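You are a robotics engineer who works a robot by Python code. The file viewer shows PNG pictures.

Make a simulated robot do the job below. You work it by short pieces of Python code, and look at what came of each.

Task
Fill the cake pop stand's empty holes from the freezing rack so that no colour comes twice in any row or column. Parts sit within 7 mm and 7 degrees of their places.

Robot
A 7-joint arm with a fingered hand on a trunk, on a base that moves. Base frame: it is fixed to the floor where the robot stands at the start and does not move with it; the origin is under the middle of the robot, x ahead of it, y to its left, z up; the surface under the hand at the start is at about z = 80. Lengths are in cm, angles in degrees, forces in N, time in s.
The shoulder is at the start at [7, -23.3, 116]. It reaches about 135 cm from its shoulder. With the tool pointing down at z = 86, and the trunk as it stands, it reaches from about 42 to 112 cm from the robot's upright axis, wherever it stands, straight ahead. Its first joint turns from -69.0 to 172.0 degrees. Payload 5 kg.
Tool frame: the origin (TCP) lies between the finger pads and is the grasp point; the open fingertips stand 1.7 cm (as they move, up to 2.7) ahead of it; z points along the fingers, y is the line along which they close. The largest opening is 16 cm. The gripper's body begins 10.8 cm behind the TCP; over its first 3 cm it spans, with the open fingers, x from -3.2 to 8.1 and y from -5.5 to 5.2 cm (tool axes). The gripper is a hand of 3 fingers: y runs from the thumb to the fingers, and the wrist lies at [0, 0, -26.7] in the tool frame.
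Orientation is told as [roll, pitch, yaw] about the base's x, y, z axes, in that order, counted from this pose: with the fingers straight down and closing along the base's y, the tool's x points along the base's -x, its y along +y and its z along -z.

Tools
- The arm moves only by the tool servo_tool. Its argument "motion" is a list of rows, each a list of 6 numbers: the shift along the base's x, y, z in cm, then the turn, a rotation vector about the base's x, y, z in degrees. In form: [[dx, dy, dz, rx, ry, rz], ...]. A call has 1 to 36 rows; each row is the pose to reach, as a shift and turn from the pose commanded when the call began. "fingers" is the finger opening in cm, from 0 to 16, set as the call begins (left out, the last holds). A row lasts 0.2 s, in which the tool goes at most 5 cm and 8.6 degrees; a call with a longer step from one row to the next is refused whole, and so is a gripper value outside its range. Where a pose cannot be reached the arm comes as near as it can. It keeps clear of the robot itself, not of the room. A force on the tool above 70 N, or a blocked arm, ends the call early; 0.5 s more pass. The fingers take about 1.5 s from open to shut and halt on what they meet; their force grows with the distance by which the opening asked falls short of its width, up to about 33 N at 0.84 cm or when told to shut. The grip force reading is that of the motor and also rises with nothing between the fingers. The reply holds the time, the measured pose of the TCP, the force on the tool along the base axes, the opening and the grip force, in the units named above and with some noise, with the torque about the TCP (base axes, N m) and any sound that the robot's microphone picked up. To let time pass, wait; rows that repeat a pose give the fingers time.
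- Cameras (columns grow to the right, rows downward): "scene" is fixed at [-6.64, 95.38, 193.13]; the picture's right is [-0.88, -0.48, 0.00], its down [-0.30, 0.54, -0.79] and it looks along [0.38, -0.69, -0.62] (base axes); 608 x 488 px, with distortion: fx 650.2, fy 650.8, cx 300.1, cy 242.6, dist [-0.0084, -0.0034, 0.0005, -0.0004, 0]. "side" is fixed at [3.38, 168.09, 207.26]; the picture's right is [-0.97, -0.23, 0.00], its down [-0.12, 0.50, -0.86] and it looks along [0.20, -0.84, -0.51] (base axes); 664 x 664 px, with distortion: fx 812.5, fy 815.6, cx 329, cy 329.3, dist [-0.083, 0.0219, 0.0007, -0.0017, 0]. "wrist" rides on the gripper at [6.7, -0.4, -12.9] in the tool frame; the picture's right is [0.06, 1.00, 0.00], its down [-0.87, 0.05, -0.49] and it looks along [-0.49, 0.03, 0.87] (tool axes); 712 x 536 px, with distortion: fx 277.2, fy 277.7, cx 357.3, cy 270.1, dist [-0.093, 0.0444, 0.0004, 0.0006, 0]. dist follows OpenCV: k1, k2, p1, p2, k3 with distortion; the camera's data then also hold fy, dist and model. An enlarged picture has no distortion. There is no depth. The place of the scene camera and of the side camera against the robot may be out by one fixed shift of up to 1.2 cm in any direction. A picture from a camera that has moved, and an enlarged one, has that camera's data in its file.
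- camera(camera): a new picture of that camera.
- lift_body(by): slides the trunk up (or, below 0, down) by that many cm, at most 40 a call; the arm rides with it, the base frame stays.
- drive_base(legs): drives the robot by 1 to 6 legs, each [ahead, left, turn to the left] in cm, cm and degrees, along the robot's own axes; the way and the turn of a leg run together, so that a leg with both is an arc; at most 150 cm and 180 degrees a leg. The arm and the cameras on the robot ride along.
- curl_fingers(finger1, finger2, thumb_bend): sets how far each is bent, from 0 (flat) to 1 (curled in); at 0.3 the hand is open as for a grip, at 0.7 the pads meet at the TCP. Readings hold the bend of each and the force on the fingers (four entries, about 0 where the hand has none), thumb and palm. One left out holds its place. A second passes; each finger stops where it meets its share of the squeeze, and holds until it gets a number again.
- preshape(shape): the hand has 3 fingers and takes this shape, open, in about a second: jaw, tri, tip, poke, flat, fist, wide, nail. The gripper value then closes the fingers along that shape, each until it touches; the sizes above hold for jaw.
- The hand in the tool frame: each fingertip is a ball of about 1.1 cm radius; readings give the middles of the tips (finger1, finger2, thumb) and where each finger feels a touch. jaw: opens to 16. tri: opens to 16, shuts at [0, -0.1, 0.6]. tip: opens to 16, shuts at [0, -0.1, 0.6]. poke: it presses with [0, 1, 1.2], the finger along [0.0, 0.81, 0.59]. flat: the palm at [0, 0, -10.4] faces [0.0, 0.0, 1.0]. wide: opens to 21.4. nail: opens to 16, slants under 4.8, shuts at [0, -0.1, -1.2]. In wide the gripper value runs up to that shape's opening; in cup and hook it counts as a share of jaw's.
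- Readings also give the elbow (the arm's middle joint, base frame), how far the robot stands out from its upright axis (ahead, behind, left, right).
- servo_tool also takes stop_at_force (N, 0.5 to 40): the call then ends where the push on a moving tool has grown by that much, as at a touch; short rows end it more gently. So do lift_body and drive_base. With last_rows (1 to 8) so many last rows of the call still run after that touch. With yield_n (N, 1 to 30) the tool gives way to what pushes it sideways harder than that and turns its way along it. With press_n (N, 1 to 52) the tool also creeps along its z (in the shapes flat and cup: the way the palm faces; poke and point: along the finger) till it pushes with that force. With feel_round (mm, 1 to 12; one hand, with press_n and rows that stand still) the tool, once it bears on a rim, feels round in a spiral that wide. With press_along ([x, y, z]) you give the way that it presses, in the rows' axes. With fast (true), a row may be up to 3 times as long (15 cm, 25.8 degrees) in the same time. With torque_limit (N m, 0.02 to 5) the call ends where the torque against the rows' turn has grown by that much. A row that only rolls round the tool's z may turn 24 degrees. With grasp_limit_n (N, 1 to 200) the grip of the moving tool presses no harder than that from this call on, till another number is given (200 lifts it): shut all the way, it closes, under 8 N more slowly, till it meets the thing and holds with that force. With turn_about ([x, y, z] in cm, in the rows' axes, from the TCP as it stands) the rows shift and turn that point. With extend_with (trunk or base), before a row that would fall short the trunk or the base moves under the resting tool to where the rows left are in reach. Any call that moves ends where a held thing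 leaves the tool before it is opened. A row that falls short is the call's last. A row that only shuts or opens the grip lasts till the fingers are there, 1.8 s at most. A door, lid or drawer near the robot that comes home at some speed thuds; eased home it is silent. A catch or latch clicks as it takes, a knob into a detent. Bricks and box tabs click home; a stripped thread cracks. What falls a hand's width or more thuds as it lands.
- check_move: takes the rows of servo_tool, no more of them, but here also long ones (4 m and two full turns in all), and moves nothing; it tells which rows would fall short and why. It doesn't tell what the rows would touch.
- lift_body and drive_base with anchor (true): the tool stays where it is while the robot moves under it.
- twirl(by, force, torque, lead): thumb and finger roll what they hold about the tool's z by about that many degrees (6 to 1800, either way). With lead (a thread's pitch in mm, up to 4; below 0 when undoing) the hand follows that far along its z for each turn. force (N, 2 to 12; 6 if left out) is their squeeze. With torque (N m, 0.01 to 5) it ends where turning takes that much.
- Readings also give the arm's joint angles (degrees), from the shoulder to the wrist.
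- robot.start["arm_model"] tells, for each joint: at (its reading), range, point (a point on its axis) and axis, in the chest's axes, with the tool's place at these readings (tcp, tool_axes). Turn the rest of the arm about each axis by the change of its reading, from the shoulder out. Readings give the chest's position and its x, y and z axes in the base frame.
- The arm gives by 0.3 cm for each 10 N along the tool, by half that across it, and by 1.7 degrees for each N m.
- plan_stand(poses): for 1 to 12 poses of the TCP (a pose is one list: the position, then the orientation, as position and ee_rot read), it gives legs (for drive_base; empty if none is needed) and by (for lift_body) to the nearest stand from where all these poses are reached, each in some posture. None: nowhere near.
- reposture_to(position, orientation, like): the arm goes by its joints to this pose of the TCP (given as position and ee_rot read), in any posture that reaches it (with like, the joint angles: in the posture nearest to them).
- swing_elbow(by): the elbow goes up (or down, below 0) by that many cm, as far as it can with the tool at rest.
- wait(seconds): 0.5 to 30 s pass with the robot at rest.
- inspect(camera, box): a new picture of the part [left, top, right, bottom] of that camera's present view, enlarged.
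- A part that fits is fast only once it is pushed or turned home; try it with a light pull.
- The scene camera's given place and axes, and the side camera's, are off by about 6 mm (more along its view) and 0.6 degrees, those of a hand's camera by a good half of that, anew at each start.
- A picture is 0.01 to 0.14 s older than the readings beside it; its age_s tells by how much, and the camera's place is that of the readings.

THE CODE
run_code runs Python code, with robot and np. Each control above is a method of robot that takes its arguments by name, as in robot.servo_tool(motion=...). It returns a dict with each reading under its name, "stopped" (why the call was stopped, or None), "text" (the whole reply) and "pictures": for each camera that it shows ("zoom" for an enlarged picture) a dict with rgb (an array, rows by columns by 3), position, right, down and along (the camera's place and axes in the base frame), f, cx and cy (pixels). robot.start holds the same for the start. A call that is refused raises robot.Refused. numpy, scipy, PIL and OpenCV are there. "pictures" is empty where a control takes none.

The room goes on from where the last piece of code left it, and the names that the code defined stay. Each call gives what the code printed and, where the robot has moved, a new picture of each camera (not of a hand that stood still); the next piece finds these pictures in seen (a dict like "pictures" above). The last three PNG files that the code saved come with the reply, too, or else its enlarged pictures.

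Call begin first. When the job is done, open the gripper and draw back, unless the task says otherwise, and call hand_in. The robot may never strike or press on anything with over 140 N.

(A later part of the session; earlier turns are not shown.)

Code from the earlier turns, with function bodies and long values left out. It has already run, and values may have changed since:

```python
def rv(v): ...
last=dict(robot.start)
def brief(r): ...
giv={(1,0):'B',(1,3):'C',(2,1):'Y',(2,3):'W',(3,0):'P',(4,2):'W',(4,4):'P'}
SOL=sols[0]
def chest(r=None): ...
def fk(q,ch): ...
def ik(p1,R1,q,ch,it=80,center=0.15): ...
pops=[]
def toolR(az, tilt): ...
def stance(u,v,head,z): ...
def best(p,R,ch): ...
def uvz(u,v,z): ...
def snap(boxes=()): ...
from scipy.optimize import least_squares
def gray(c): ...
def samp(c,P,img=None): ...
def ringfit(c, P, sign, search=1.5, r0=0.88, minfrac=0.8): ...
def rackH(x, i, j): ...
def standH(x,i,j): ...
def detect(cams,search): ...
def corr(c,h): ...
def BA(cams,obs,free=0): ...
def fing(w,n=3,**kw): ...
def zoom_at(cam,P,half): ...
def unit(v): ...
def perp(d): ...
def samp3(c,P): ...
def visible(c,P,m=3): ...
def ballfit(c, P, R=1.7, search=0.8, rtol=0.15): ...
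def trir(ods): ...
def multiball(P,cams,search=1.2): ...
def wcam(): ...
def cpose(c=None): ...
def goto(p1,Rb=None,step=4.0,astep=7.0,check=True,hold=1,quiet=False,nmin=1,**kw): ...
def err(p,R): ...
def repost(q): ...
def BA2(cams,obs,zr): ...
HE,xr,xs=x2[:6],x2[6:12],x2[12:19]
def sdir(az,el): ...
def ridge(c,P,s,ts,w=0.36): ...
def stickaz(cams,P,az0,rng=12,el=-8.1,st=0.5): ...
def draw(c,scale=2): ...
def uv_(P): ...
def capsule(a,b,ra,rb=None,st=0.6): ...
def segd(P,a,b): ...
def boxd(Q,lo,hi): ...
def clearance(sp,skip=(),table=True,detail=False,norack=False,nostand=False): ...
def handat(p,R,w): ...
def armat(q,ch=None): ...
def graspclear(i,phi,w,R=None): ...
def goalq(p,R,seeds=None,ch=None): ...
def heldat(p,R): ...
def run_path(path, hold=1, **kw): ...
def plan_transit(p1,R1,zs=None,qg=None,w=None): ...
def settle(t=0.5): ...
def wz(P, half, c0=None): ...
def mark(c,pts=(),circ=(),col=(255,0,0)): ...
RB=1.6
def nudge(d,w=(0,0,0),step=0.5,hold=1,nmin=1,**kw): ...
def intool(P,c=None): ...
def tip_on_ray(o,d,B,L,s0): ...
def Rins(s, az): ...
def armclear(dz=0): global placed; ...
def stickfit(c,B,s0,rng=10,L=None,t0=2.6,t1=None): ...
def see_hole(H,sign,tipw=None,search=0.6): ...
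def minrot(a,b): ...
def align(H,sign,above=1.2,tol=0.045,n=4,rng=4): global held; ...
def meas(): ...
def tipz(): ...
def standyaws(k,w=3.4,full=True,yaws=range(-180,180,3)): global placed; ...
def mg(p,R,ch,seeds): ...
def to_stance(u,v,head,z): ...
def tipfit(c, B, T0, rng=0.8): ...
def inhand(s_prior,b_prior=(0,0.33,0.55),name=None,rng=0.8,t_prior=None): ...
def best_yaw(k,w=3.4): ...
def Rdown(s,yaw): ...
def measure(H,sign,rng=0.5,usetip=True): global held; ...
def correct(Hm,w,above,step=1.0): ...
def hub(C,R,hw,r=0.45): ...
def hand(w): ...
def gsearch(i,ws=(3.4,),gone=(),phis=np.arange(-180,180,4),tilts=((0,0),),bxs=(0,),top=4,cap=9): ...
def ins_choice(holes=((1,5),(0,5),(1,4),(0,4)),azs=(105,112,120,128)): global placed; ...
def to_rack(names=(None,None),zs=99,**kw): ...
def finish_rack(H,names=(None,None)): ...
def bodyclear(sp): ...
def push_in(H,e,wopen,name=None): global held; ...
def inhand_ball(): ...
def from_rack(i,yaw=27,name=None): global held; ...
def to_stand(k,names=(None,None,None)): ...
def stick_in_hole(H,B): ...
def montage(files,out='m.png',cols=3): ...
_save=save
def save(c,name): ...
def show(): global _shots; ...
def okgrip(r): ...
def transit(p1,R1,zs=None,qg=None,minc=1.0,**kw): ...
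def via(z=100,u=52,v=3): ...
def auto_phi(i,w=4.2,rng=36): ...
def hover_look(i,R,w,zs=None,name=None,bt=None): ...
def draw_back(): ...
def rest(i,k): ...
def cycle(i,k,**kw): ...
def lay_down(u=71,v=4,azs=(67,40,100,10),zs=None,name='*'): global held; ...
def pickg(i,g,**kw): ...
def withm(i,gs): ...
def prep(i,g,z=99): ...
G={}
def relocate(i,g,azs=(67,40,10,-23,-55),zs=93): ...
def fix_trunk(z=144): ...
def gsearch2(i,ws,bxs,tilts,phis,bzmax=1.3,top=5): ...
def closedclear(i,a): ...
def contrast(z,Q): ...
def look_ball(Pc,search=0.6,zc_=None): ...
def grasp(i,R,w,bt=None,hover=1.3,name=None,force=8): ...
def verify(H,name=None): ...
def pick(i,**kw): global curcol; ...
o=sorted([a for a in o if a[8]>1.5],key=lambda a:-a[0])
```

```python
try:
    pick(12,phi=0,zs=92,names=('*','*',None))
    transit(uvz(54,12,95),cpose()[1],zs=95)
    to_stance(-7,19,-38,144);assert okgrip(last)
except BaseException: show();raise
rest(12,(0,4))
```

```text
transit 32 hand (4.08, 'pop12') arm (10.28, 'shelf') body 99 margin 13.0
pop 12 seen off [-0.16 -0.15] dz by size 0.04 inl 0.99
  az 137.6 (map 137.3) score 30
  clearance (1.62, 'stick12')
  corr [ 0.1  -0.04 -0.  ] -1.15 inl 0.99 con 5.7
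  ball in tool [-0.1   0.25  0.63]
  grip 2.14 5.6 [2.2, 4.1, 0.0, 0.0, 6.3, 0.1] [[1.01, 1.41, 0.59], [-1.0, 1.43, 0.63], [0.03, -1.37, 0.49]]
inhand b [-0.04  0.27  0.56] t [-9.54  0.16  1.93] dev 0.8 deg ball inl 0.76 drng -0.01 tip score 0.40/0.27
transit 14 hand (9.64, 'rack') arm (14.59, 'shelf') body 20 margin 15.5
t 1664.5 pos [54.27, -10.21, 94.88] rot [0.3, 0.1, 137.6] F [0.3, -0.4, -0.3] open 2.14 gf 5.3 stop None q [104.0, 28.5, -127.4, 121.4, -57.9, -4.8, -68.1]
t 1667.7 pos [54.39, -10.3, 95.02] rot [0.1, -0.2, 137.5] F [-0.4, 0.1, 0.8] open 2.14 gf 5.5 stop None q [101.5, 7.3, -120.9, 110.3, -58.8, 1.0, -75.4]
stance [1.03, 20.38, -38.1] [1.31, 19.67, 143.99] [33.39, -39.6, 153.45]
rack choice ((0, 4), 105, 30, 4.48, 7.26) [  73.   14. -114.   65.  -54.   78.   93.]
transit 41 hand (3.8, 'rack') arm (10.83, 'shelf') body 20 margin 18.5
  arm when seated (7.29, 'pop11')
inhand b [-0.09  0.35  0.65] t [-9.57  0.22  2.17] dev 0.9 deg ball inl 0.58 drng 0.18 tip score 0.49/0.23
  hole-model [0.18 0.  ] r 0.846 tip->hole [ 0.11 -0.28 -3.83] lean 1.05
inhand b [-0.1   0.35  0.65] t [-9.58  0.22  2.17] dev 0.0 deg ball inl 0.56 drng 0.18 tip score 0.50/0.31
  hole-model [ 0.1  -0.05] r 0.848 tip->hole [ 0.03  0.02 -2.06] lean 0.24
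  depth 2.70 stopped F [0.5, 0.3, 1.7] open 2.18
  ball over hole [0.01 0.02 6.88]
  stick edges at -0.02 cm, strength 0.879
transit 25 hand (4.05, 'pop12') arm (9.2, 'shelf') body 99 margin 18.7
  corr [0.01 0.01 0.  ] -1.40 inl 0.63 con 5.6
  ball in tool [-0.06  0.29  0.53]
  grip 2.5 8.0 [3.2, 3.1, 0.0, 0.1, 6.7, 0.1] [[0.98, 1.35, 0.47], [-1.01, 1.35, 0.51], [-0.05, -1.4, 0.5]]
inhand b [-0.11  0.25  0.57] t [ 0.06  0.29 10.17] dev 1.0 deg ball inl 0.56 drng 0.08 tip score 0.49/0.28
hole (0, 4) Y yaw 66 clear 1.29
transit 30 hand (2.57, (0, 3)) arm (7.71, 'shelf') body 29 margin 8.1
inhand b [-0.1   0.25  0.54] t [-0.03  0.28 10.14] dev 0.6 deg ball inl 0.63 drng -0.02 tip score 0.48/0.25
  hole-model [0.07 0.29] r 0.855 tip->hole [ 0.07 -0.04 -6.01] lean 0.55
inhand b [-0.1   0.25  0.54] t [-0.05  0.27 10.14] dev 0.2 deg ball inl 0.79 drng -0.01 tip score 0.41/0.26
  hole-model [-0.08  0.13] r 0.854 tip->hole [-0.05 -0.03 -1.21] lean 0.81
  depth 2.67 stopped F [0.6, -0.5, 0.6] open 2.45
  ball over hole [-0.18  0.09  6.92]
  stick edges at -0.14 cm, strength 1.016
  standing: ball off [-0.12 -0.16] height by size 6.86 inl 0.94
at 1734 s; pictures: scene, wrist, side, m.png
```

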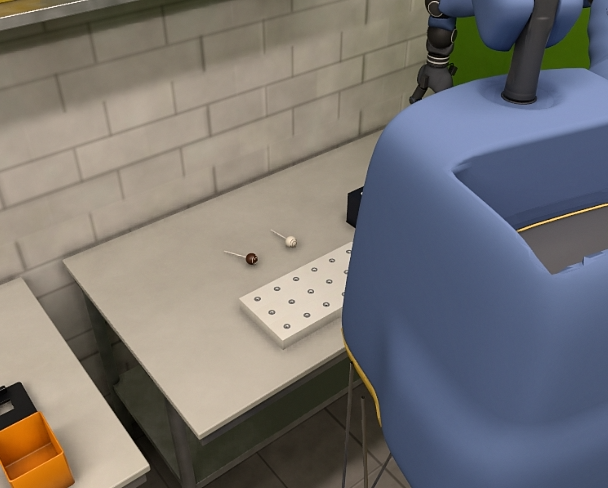

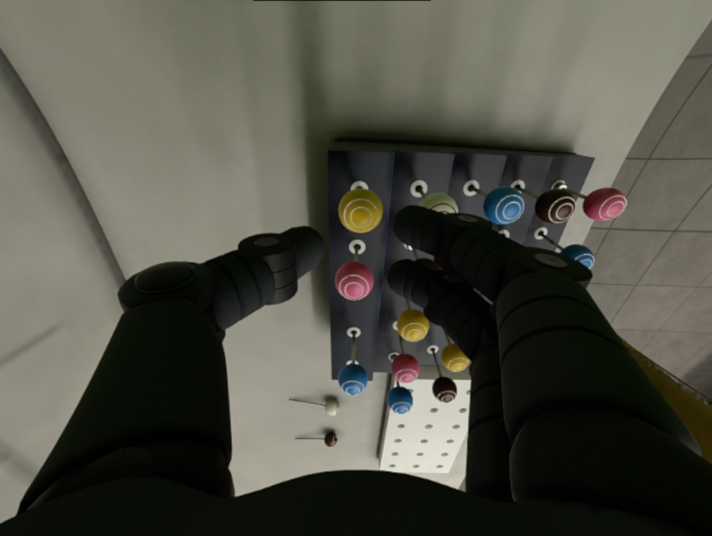

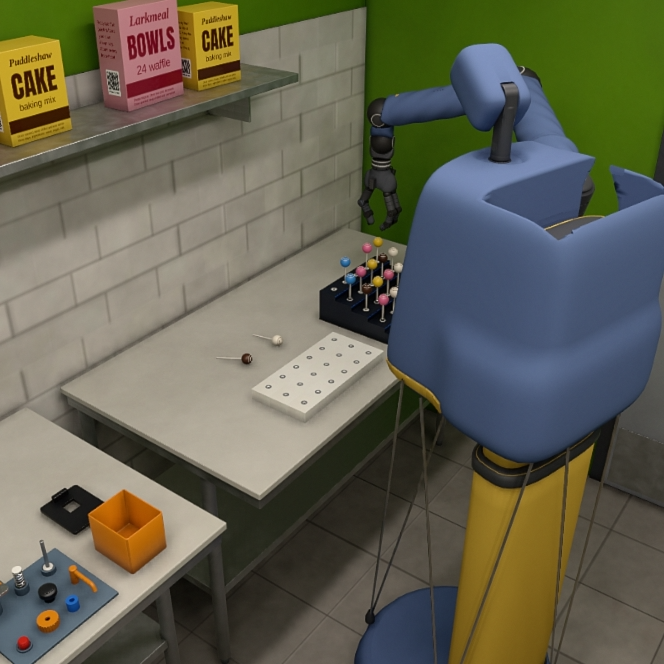

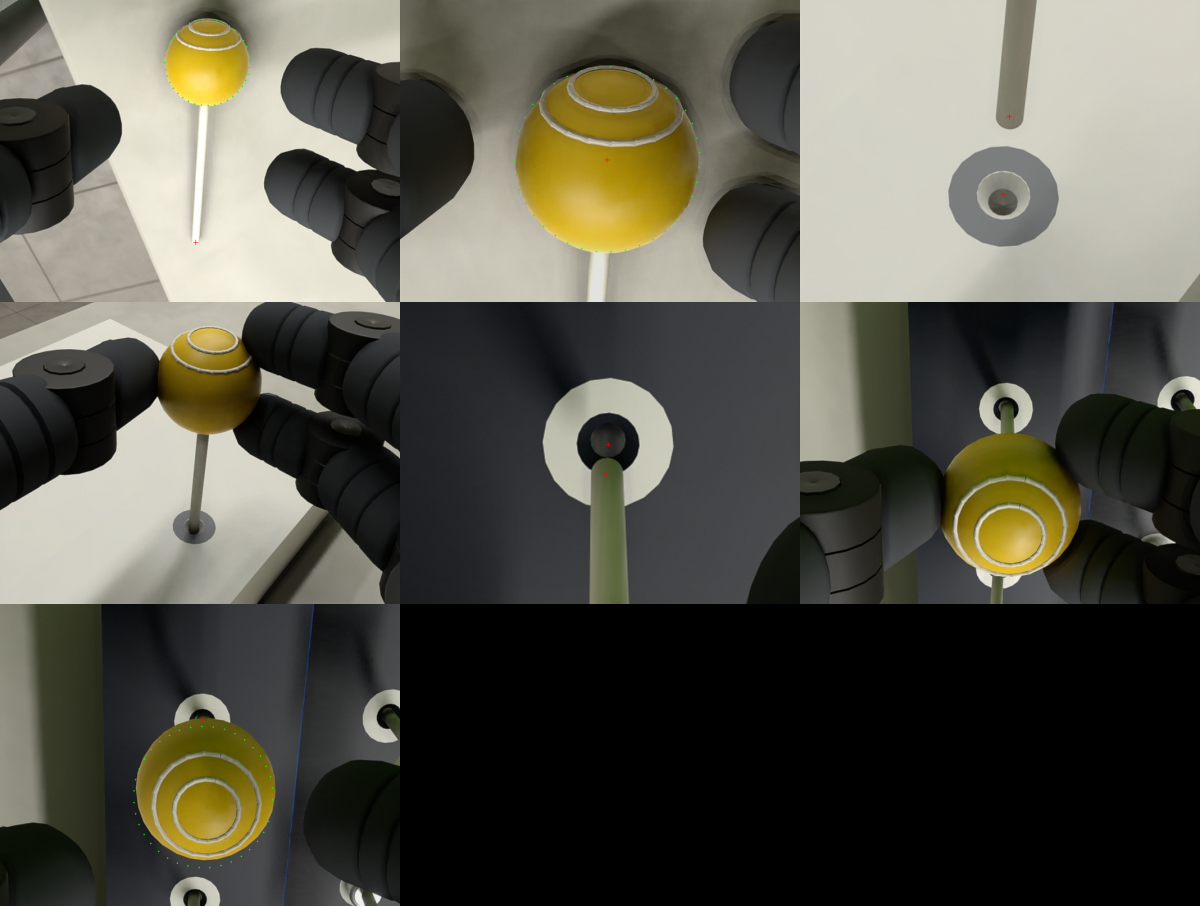

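```python
nudge([0,0,1.5],step=1.5);via(104);fix_trunk();cycle(10,(0,2),phi=0,zs=92)
```

```text
transit 20 hand (5.06, (0, 3)) arm (8.76, 'shelf') body 99 margin 10.1
transit 15 hand (4.08, 'pop10') arm (10.23, 'shelf') body 99 margin 16.4
pop 10 seen off [0.11 0.01] dz by size -0.37 inl 0.74
  az -3.6 (map -5.1) score 30
  clearance (1.62, 'stick10')
  corr [-0.05 -0.01  0.  ] -1.28 inl 0.57 con 4.4
  ball in tool [0.12 0.27 0.49]
  grip 2.31 7.6 [3.7, 3.1, 0.0, 0.0, 7.3, 0.1] [[1.02, 1.52, 0.62], [-1.01, 1.48, 0.47], [-0.06, -1.37, 0.56]]
inhand b [-0.02  0.24  0.59] t [-9.53  0.33  1.87] dev 0.8 deg ball inl 0.69 drng 0.04 tip score 0.46/0.21
transit 7 hand (5.61, 'rack') arm (10.93, 'shelf') body 30 margin 15.8
rack choice ((1, 4), 105, 26, 4.31, 7.65) [  69.   21. -106.   76.  -58.   69.   95.]
transit 23 hand (3.8, 'rack') arm (11.31, 'shelf') body 23 margin 16.4
  arm when seated (6.21, (1, 0))
inhand b [-0.04  0.2   0.6 ] t [-9.54  0.37  1.98] dev 0.8 deg ball inl 0.56 drng 0.03 tip score 0.49/0.22
  hole-model [ 0.08 -0.04] r 0.844 tip->hole [ 0.06 -0.32 -3.85] lean 1.06
inhand b [-0.03  0.2   0.59] t [-9.53  0.36  1.98] dev 0.1 deg ball inl 0.58 drng 0.02 tip score 0.49/0.31
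  hole-model [ 0.11 -0.08] r 0.847 tip->hole [-0.02 -0.08 -2.04] lean 0.05
  depth 2.69 stopped F [-0.5, 0.5, 1.1] open 2.36
  ball over hole [ 0.15 -0.03  6.9 ]
  stick edges at 0.10 cm, strength 0.699
transit 25 hand (4.04, 'pop10') arm (10.32, 'step0') body 99 margin 19.0
  corr [-0.01 -0.05  0.  ] -1.31 inl 0.71 con 8.8
  ball in tool [0.05 0.27 0.55]
  grip 2.49 7.7 [3.6, 3.2, 0.0, 0.0, 6.9, 0.0] [[1.02, 1.68, 0.57], [-1.03, 1.62, 0.43], [0.08, -1.25, 0.54]]
inhand b [-0.03  0.49  0.61] t [-0.07  0.36 10.21] dev 0.8 deg ball inl 0.61 drng 0.10 tip score 0.49/0.24
hole (0, 2) C yaw 66 clear 1.29
transit 26 hand (2.79, (0, 1)) arm (7.09, 'shelf') body 23 margin 9.4
inhand b [-0.06  0.48  0.74] t [-0.1   0.42 10.34] dev 0.4 deg ball inl 0.43 drng 0.31 tip score 0.48/0.28
  hole-model [0.04 0.17] r 0.854 tip->hole [ 0.22  0.01 -5.87] lean 0.59
inhand b [-0.03  0.46  0.6 ] t [-0.08  0.41 10.2 ] dev 0.1 deg ball inl 0.60 drng 0.02 tip score 0.37/0.24
  hole-model [0.11 0.09] r 0.850 tip->hole [-0.04  0.01 -1.31] lean 0.66
  depth 2.73 stopped F [0.2, 0.2, -0.1] open 2.49
  ball over hole [ 0.18 -0.    6.82]
  stick edges at 0.02 cm, strength 1.325
  standing: ball off [0.23 0.05] height by size 6.84 inl 0.78
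at 1813 s; pictures: scene, wrist, side, m.png
```

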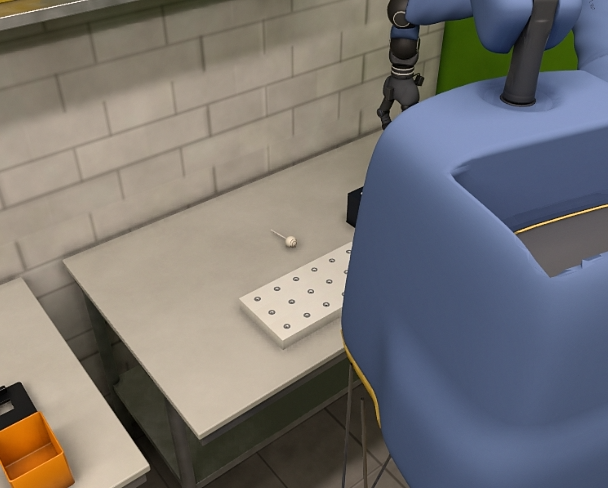

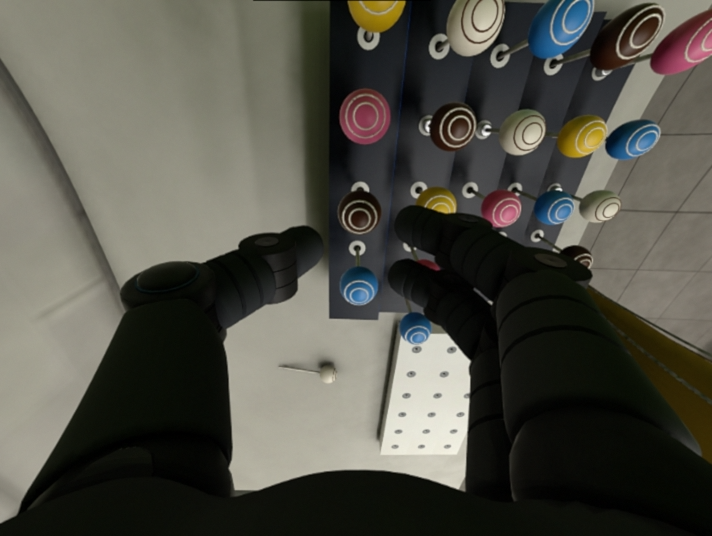

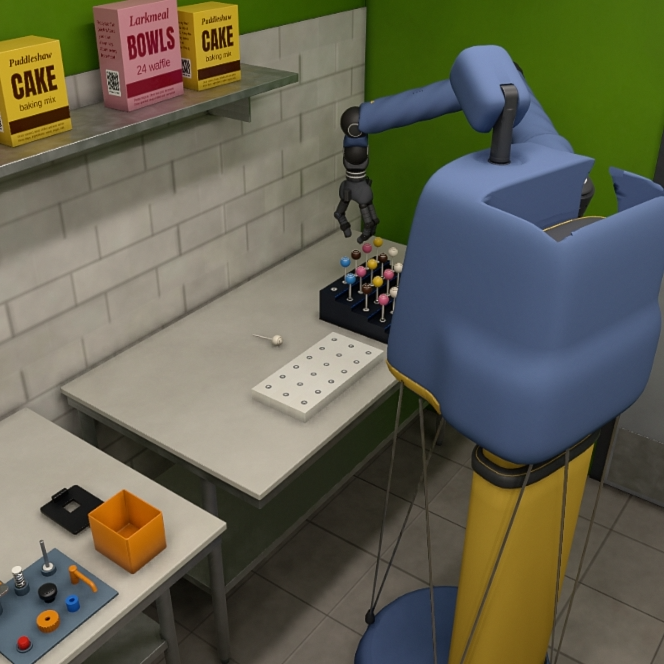

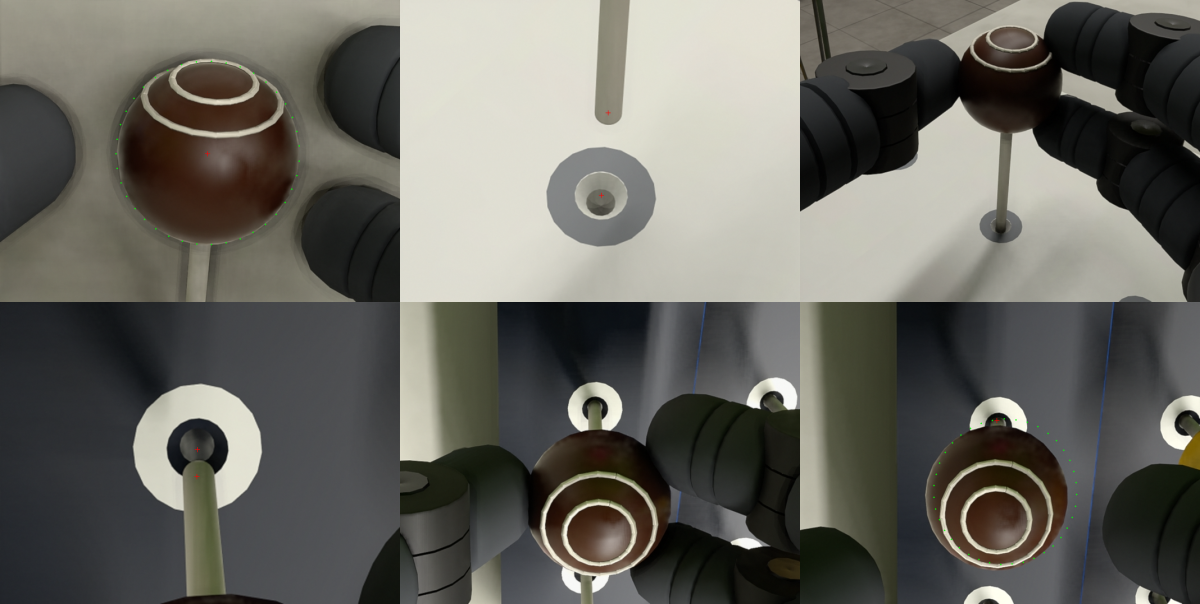

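```python
nudge([0,0,1.5],step=1.5);via(104);fix_trunk();cycle(11,(0,0),phi=0,zs=92)
```

```text
transit 16 hand (5.06, (0, 1)) arm (8.31, 'shelf') body 99 margin 11.2
transit 18 hand (4.08, 'pop11') arm (10.44, 'shelf') body 99 margin 16.2
pop 11 seen off [-0.08 -0.07] dz by size -0.16 inl 0.89
  az -22.2 (map -22.8) score 30
  clearance (1.62, 'stick11')
  corr [ 0.06 -0.    0.  ] -1.33 inl 0.87 con 3.5
  ball in tool [0.09 0.26 0.32]
  grip 2.13 8.0 [4.0, 3.6, 0.0, 0.1, 7.6, 0.0] [[0.96, 1.55, 0.44], [-0.99, 1.35, 0.55], [0.02, -1.43, 0.35]]
inhand b [-0.04  0.3   0.48] t [-9.55  0.33  1.78] dev 0.6 deg ball inl 0.66 drng -0.14 tip score 0.44/0.21
transit 7 hand (5.72, 'rack') arm (11.1, 'shelf') body 31 margin 15.6
rack choice ((0, 5), 112, 29, 4.42, 8.91) [  77.    7. -118.   65.  -52.   82.   96.]
transit 20 hand (3.8, 'rack') arm (10.03, 'shelf') body 29 margin 15.8
  arm when seated (9.16, 'table')
inhand b [-0.06  0.32  0.52] t [-9.58  0.37  1.74] dev 0.5 deg ball inl 0.78 drng -0.09 tip score 0.49/0.22
  hole-model [ 0.17 -0.05] r 0.848 tip->hole [-0.09 -0.05 -3.98] lean 0.65
inhand b [-0.06  0.32  0.51] t [-9.58  0.36  1.74] dev 0.1 deg ball inl 0.78 drng -0.10 tip score 0.50/0.32
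  hole-model [ 0.22 -0.12] r 0.847 tip->hole [ 0.01 -0.05 -1.98] lean 0.79
  depth 2.76 stopped F [-0.7, 0.1, 2.0] open 2.19
  ball over hole [ 0.03 -0.14  6.83]
  stick edges at 0.04 cm, strength 1.211
transit 24 hand (3.75, 'pop11') arm (9.03, 'shelf') body 99 margin 16.5
  corr [0.07 0.12 0.  ] -1.50 inl 0.84 con 3.3
  ball in tool [0.08 0.28 0.43]
  grip 2.15 7.8 [4.2, 3.4, 0.0, 0.1, 7.9, 0.0] [[1.0, 1.58, 0.63], [-1.01, 1.47, 0.61], [-0.05, -1.36, 0.43]]
inhand b [-0.04  0.39  0.56] t [-0.2   0.41 10.16] dev 0.9 deg ball inl 0.62 drng 0.01 tip score 0.49/0.27
hole (0, 0) W yaw -69 clear 1.55
transit 24 hand (4.19, (0, 1)) arm (8.07, 'shelf') body 29 margin 11.1
inhand b [-0.06  0.36  0.62] t [-0.22  0.47 10.22] dev 0.6 deg ball inl 0.84 drng 0.09 tip score 0.50/0.29
  hole-model [ 0.19 -0.11] r 0.855 tip->hole [-0.03 -0.03 -5.93] lean 0.47
inhand b [-0.06  0.35  0.65] t [-0.26  0.48 10.24] dev 0.2 deg ball inl 0.88 drng 0.14 tip score 0.45/0.31
  hole-model [0.14 0.02] r 0.853 tip->hole [-0.13 -0.05 -1.14] lean 0.73
  depth 2.79 stopped F [0.7, -1.2, 1.2] open 2.11
  ball over hole [ 0.06 -0.18  6.78]
  stick edges at -0.04 cm, strength 1.151
  standing: ball off [-0.03 -0.06] height by size 7.04 inl 0.82
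at 1890 s; pictures: scene, wrist, side, m.png
```

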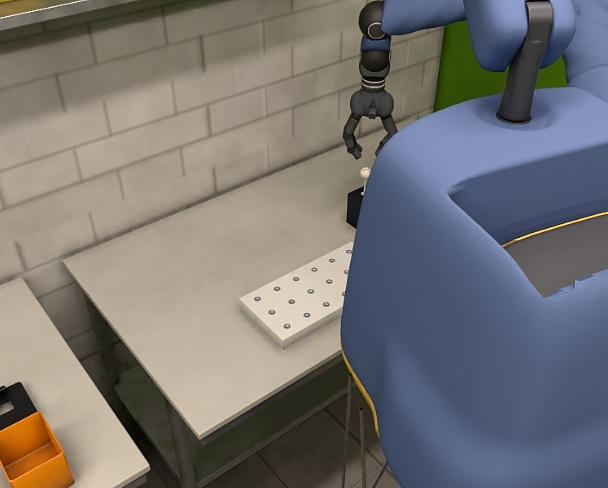

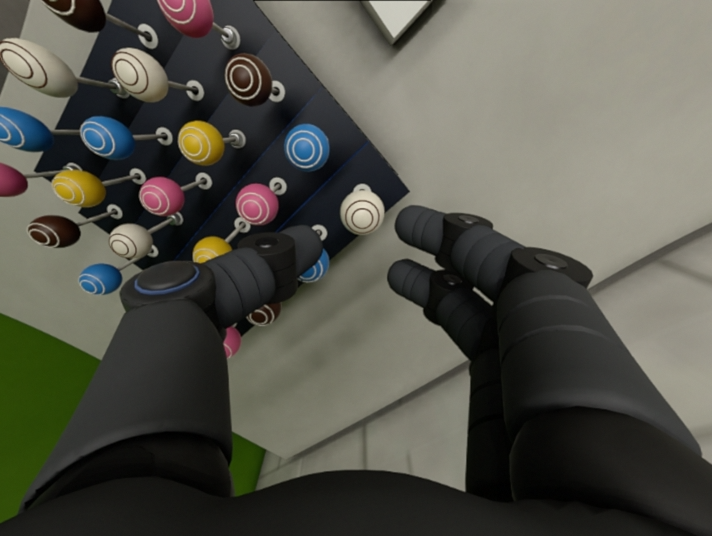

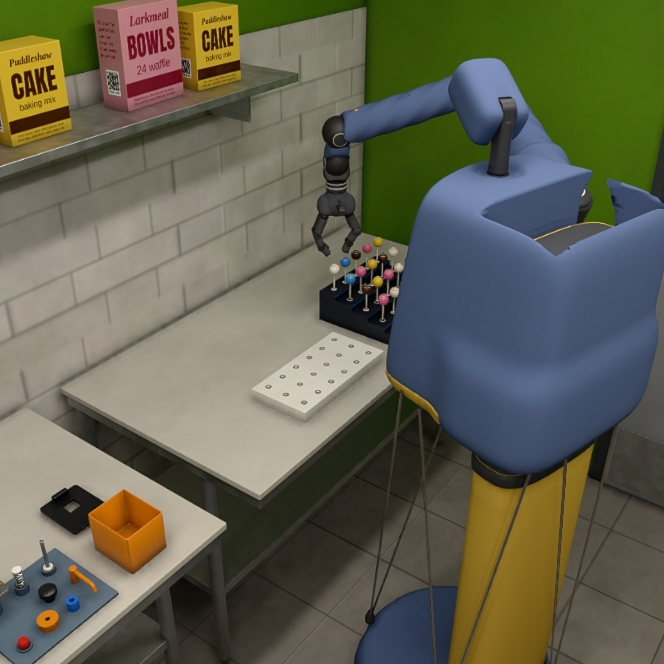

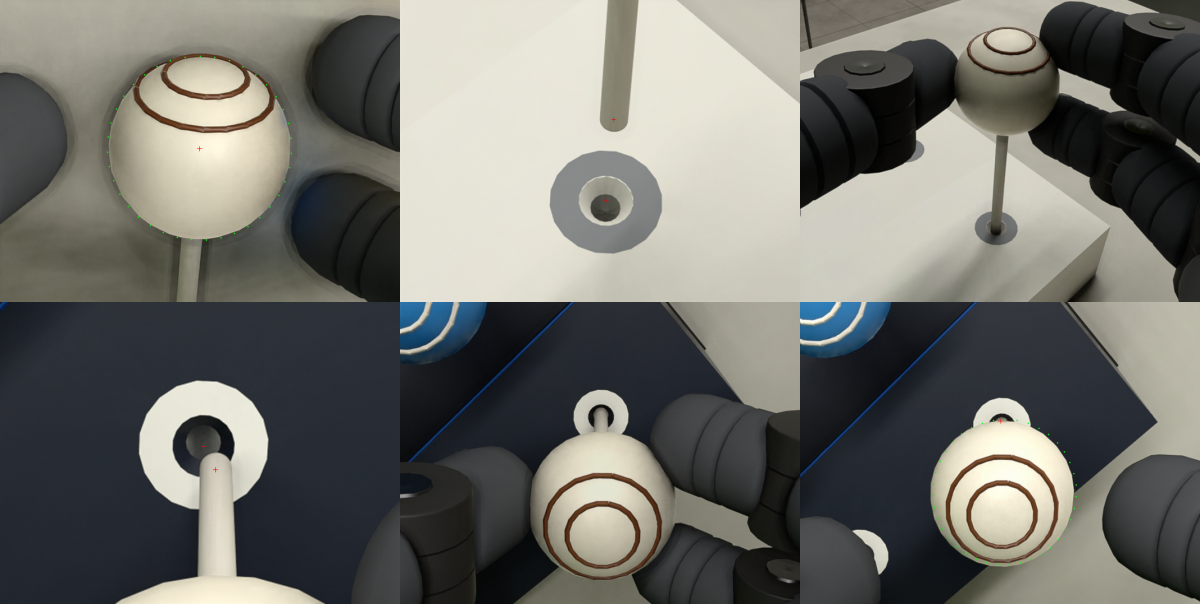

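```python
nudge([0,0,3],step=1.5);transit(uvz(54,-20,111),toolR(-23,0),zs=109);fix_trunk();fing(16,8)
FV=[]
cen=standH(xs,2,2)+[0,0,7]
for (u,v,z),az,tl in [((52,-36,113),-23,-8),((54,-44,113),67,-5),((60,-34,112),-70,0),((58,-30,112),20,0),((56,-36,113),120,0)]:
    try: transit(uvz(u,v,z),toolR(az,tl),zs=z,minc=6)
    except Exception as e: print('skip',str(e)[:150]);continue
    settle();c0=corr(wcam(),HE);pts=[standH(xs,*k)+[0,0,7] for k in SOL];pts=[p for p in pts if visible(c0,p)]
    FV.append(wz(pts,2.5,c0))
print(len(FV))
obsb={}
for n,c in enumerate(FV):
    for k in SOL:
        Pc=standH(xs,*k)+[0,0,7]
        if not visible(c,Pc,25): continue
        f=ballfit(c,Pc,RB,0.6,rtol=0.04)
        if f and f[2]>0.6 and f[3]<0.05:
            Q=c['position']+f[0]*np.linalg.norm(Pc-c['position'])
            if contrast(c,Q)>1.0: obsb[n,k]=f[0]
keys=list(SOL)
def resf(x):
    o=[]
    for (n,k),d in obsb.items():
        Pk=standH(xs,*k)+[0,0,7]+x[keys.index(k)*3:keys.index(k)*3+3];h=x[75+6*n:81+6*n]
        o.append(np.cross(Pk-FV[n]['position']-h[:3],rv(h[3:])@d)/0.04)
    for k in keys: o.append(x[keys.index(k)*3:keys.index(k)*3+3]/(0.02 if k in giv else 3))
    o.append((x[75:].reshape(-1,6)/[.15,.15,.15,.15,.15,.15]).ravel())
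    return np.concatenate(o)
s=least_squares(resf,np.zeros(75+6*len(FV)),loss='soft_l1',f_scale=1.5)
for k in sorted(SOL):
    d=s.x[keys.index(k)*3:keys.index(k)*3+3]
    print(k,SOL[k],'fixed' if k in giv else '     ','views',sum(1 for (n,kk) in obsb if kk==k),'off %.2f dz %.2f lean %.1f'%(np.linalg.norm(d[:2]),d[2],np.degrees(np.linalg.norm(d[:2])/8.4)))
_save(FV[0]['rgb'],'a.png');_save(FV[1]['rgb'],'b.png')
```

```text
transit 9 hand (8.78, (0, 0)) arm (8.48, 'shelf') body 99 margin 11.6
trunk [1.18, 19.51, 144.07]
transit 7 hand (15.03, (1, 0)) arm (18.3, 'shelf') body 99 margin 5.8
transit 16 hand (12.74, (0, 3)) arm (18.37, 'shelf') body 99 margin 5.1
transit 24 hand (11.57, (0, 0)) arm (14.15, 'shelf') body 99 margin 5.8
transit 17 hand (11.52, (0, 2)) arm (14.12, 'shelf') body 99 margin 9.5
transit 19 hand (12.47, (0, 2)) arm (16.08, 'shelf') body 99 margin 8.5
5
(0, 0) W       views 5 off 0.16 dz -0.10 lean 1.1
(0, 1) B       views 3 off 0.22 dz -0.06 lean 1.5
(0, 2) C       views 2 off 0.18 dz -0.08 lean 1.3
(0, 3) P       views 3 off 0.34 dz -0.12 lean 2.3
(0, 4) Y       views 4 off 0.26 dz -0.16 lean 1.8
(1, 0) B fixed views 4 off 0.01 dz -0.00 lean 0.0
(1, 1) P       views 5 off 0.21 dz 0.01 lean 1.4
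(1, 2) Y       views 4 off 0.33 dz -0.01 lean 2.3
(1, 3) C fixed views 4 off 0.00 dz -0.00 lean 0.0
(1, 4) W       views 4 off 0.26 dz -0.02 lean 1.8
(2, 0) C       views 5 off 0.02 dz -0.12 lean 0.1
(2, 1) Y fixed views 5 off 0.01 dz 0.00 lean 0.1
(2, 2) P       views 5 off 0.05 dz 0.05 lean 0.4
(2, 3) W fixed views 5 off 0.01 dz 0.00 lean 0.1
(2, 4) B       views 4 off 0.34 dz -0.22 lean 2.3
(3, 0) P fixed views 3 off 0.01 dz 0.00 lean 0.0
(3, 1) W       views 5 off 0.23 dz 0.01 lean 1.6
(3, 2) B       views 4 off 0.07 dz 0.00 lean 0.5
(3, 3) Y       views 4 off 0.06 dz 0.03 lean 0.4
(3, 4) C       views 3 off 0.04 dz -0.24 lean 0.3
(4, 0) Y       views 2 off 0.03 dz 0.01 lean 0.2
(4, 1) C       views 3 off 0.05 dz 0.03 lean 0.4
(4, 2) W fixed views 3 off 0.01 dz -0.01 lean 0.1
(4, 3) B       views 3 off 0.11 dz -0.10 lean 0.8
(4, 4) P fixed views 3 off 0.01 dz -0.00 lean 0.1
at 1919 s; pictures: scene, wrist, side, a.png, b.png
```

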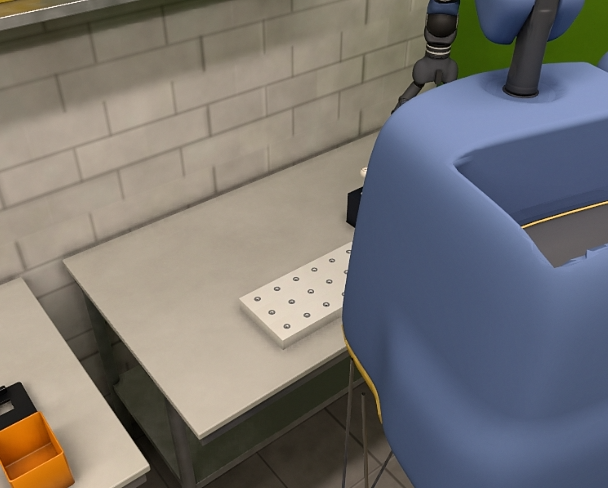

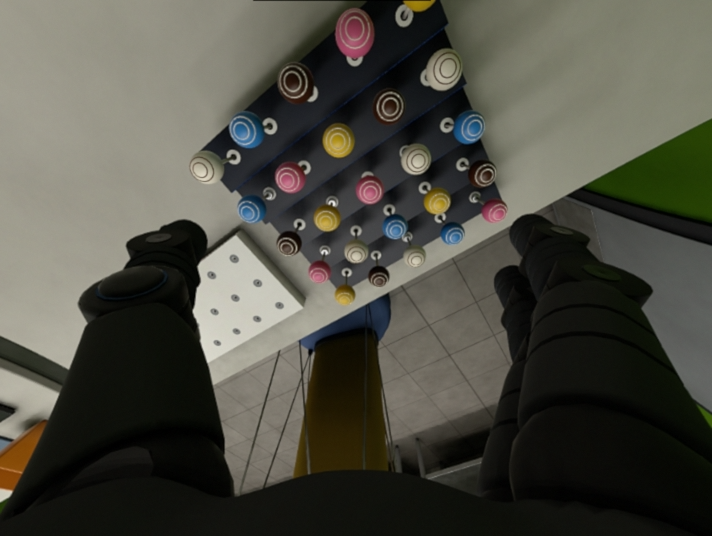

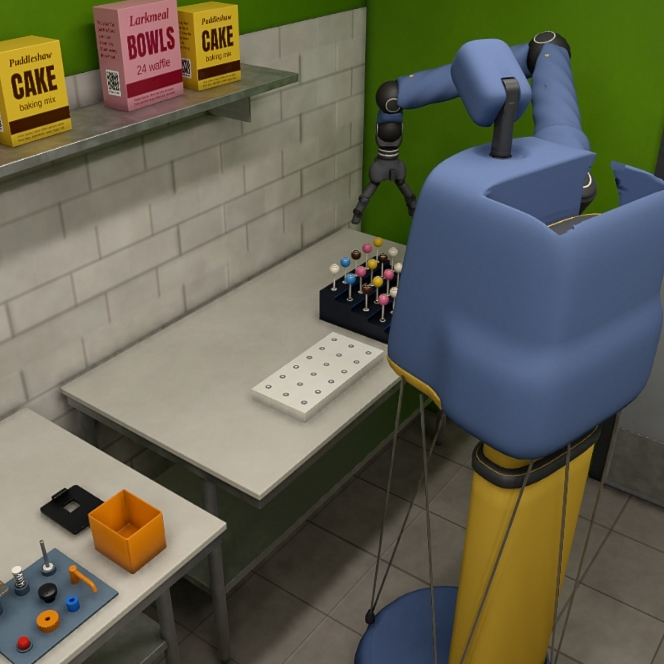

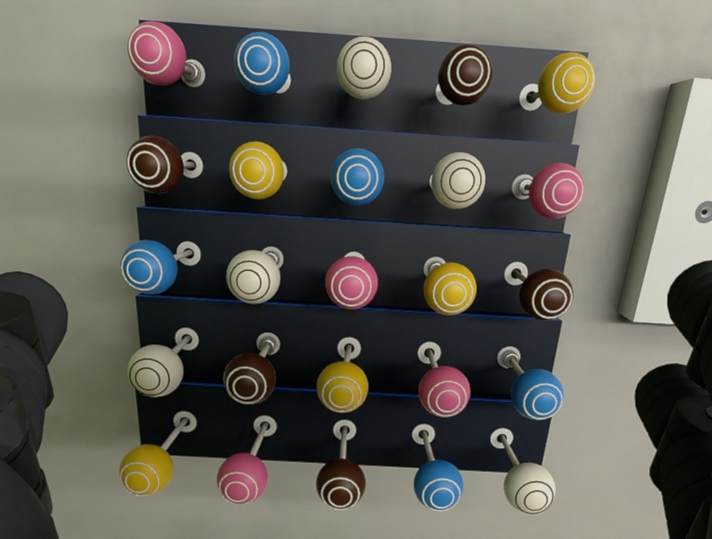

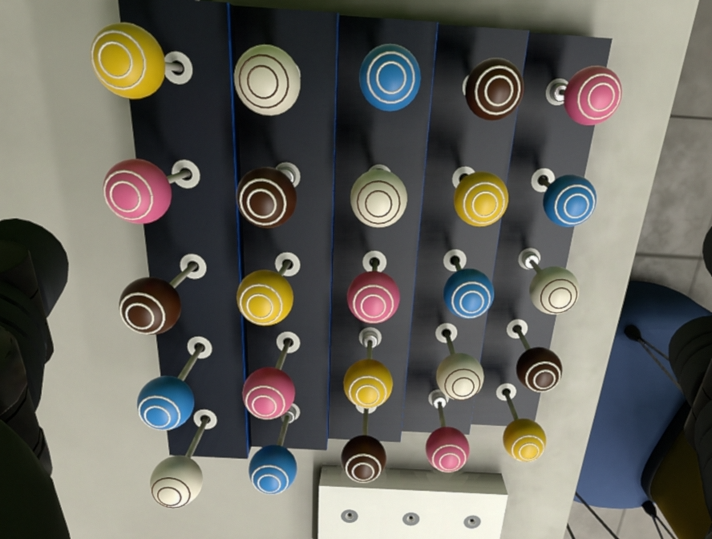

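```python
transit(uvz(50,8,116),toolR(27,0),zs=113,minc=6)
to_stance(-12,21,-15,140)
r=settle(3);brief(r)
_save(zoom_at('side',standH(xs,2,2)+[0,0,3],24),'a.png')
```

```text
transit 16 hand (13.36, (0, 0)) arm (18.43, 'shelf') body 99 margin 9.3
t 1927.8 pos [49.14, -12.15, 115.87] rot [0.5, 0.4, 27.4] F [0.5, -0.2, -0.2] open 15.97 gf 0.0 stop None q [119.3, 44.1, -116.5, 128.9, -73.0, 13.0, 39.7]
t 1928.9 pos [49.15, -12.23, 115.87] rot [0.5, 0.3, 27.4] F [-0.7, -0.2, 0.5] open 15.97 gf 0.1 stop None q [122.3, 44.4, -114.9, 128.7, -74.8, 16.9, 39.3]
stance [-2.68, 23.96, -14.6] [-2.56, 23.25, 140.29] [23.77, -45.42, 161.66]
t 1931.9 pos [49.15, -12.23, 115.82] rot [0.4, 0.4, 27.4] F [-0.3, -0.1, 0.2] open 15.97 gf 0.0 stop None q [122.3, 44.3, -115.0, 128.7, -74.8, 16.9, 39.4]
at 1932 s; pictures: scene, wrist, side, a.png
```

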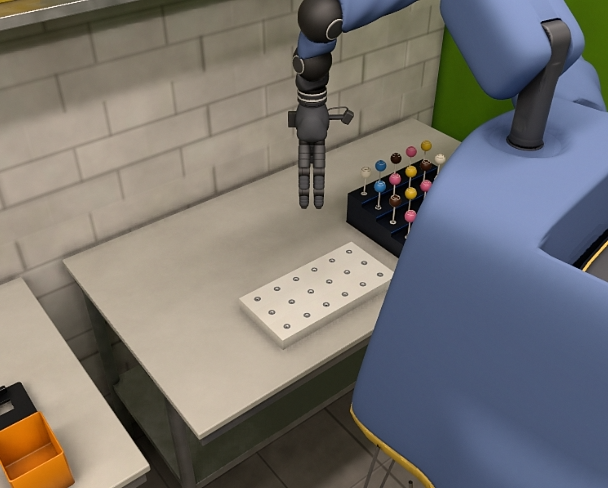

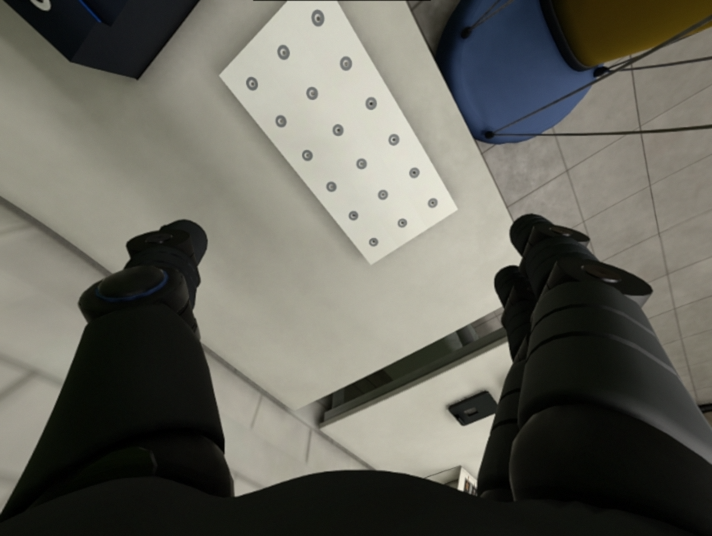

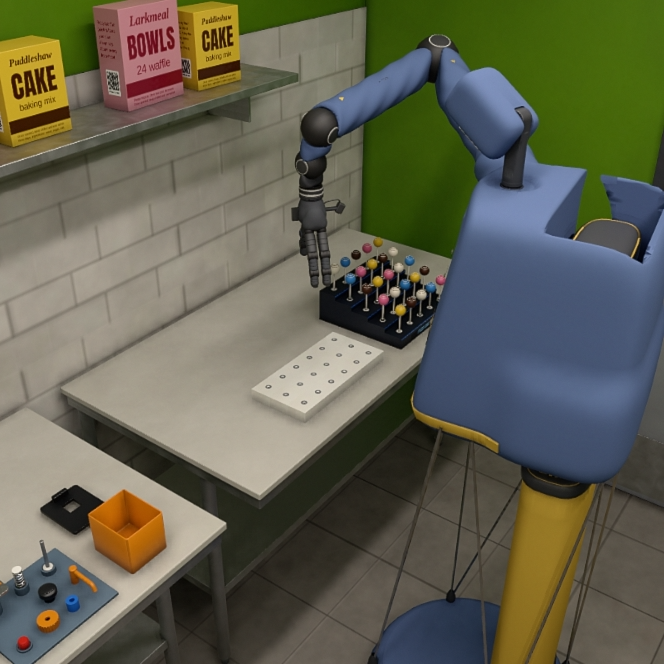

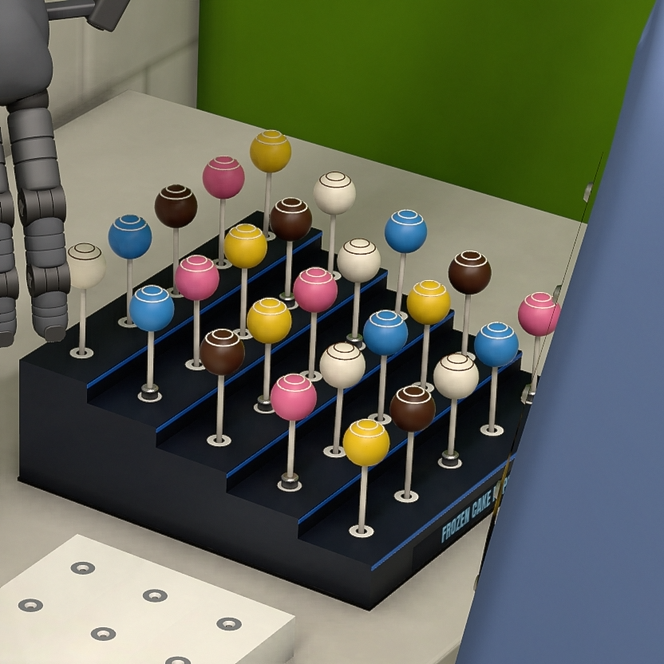

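Request:
hand_in()

```text
Handed in.
```

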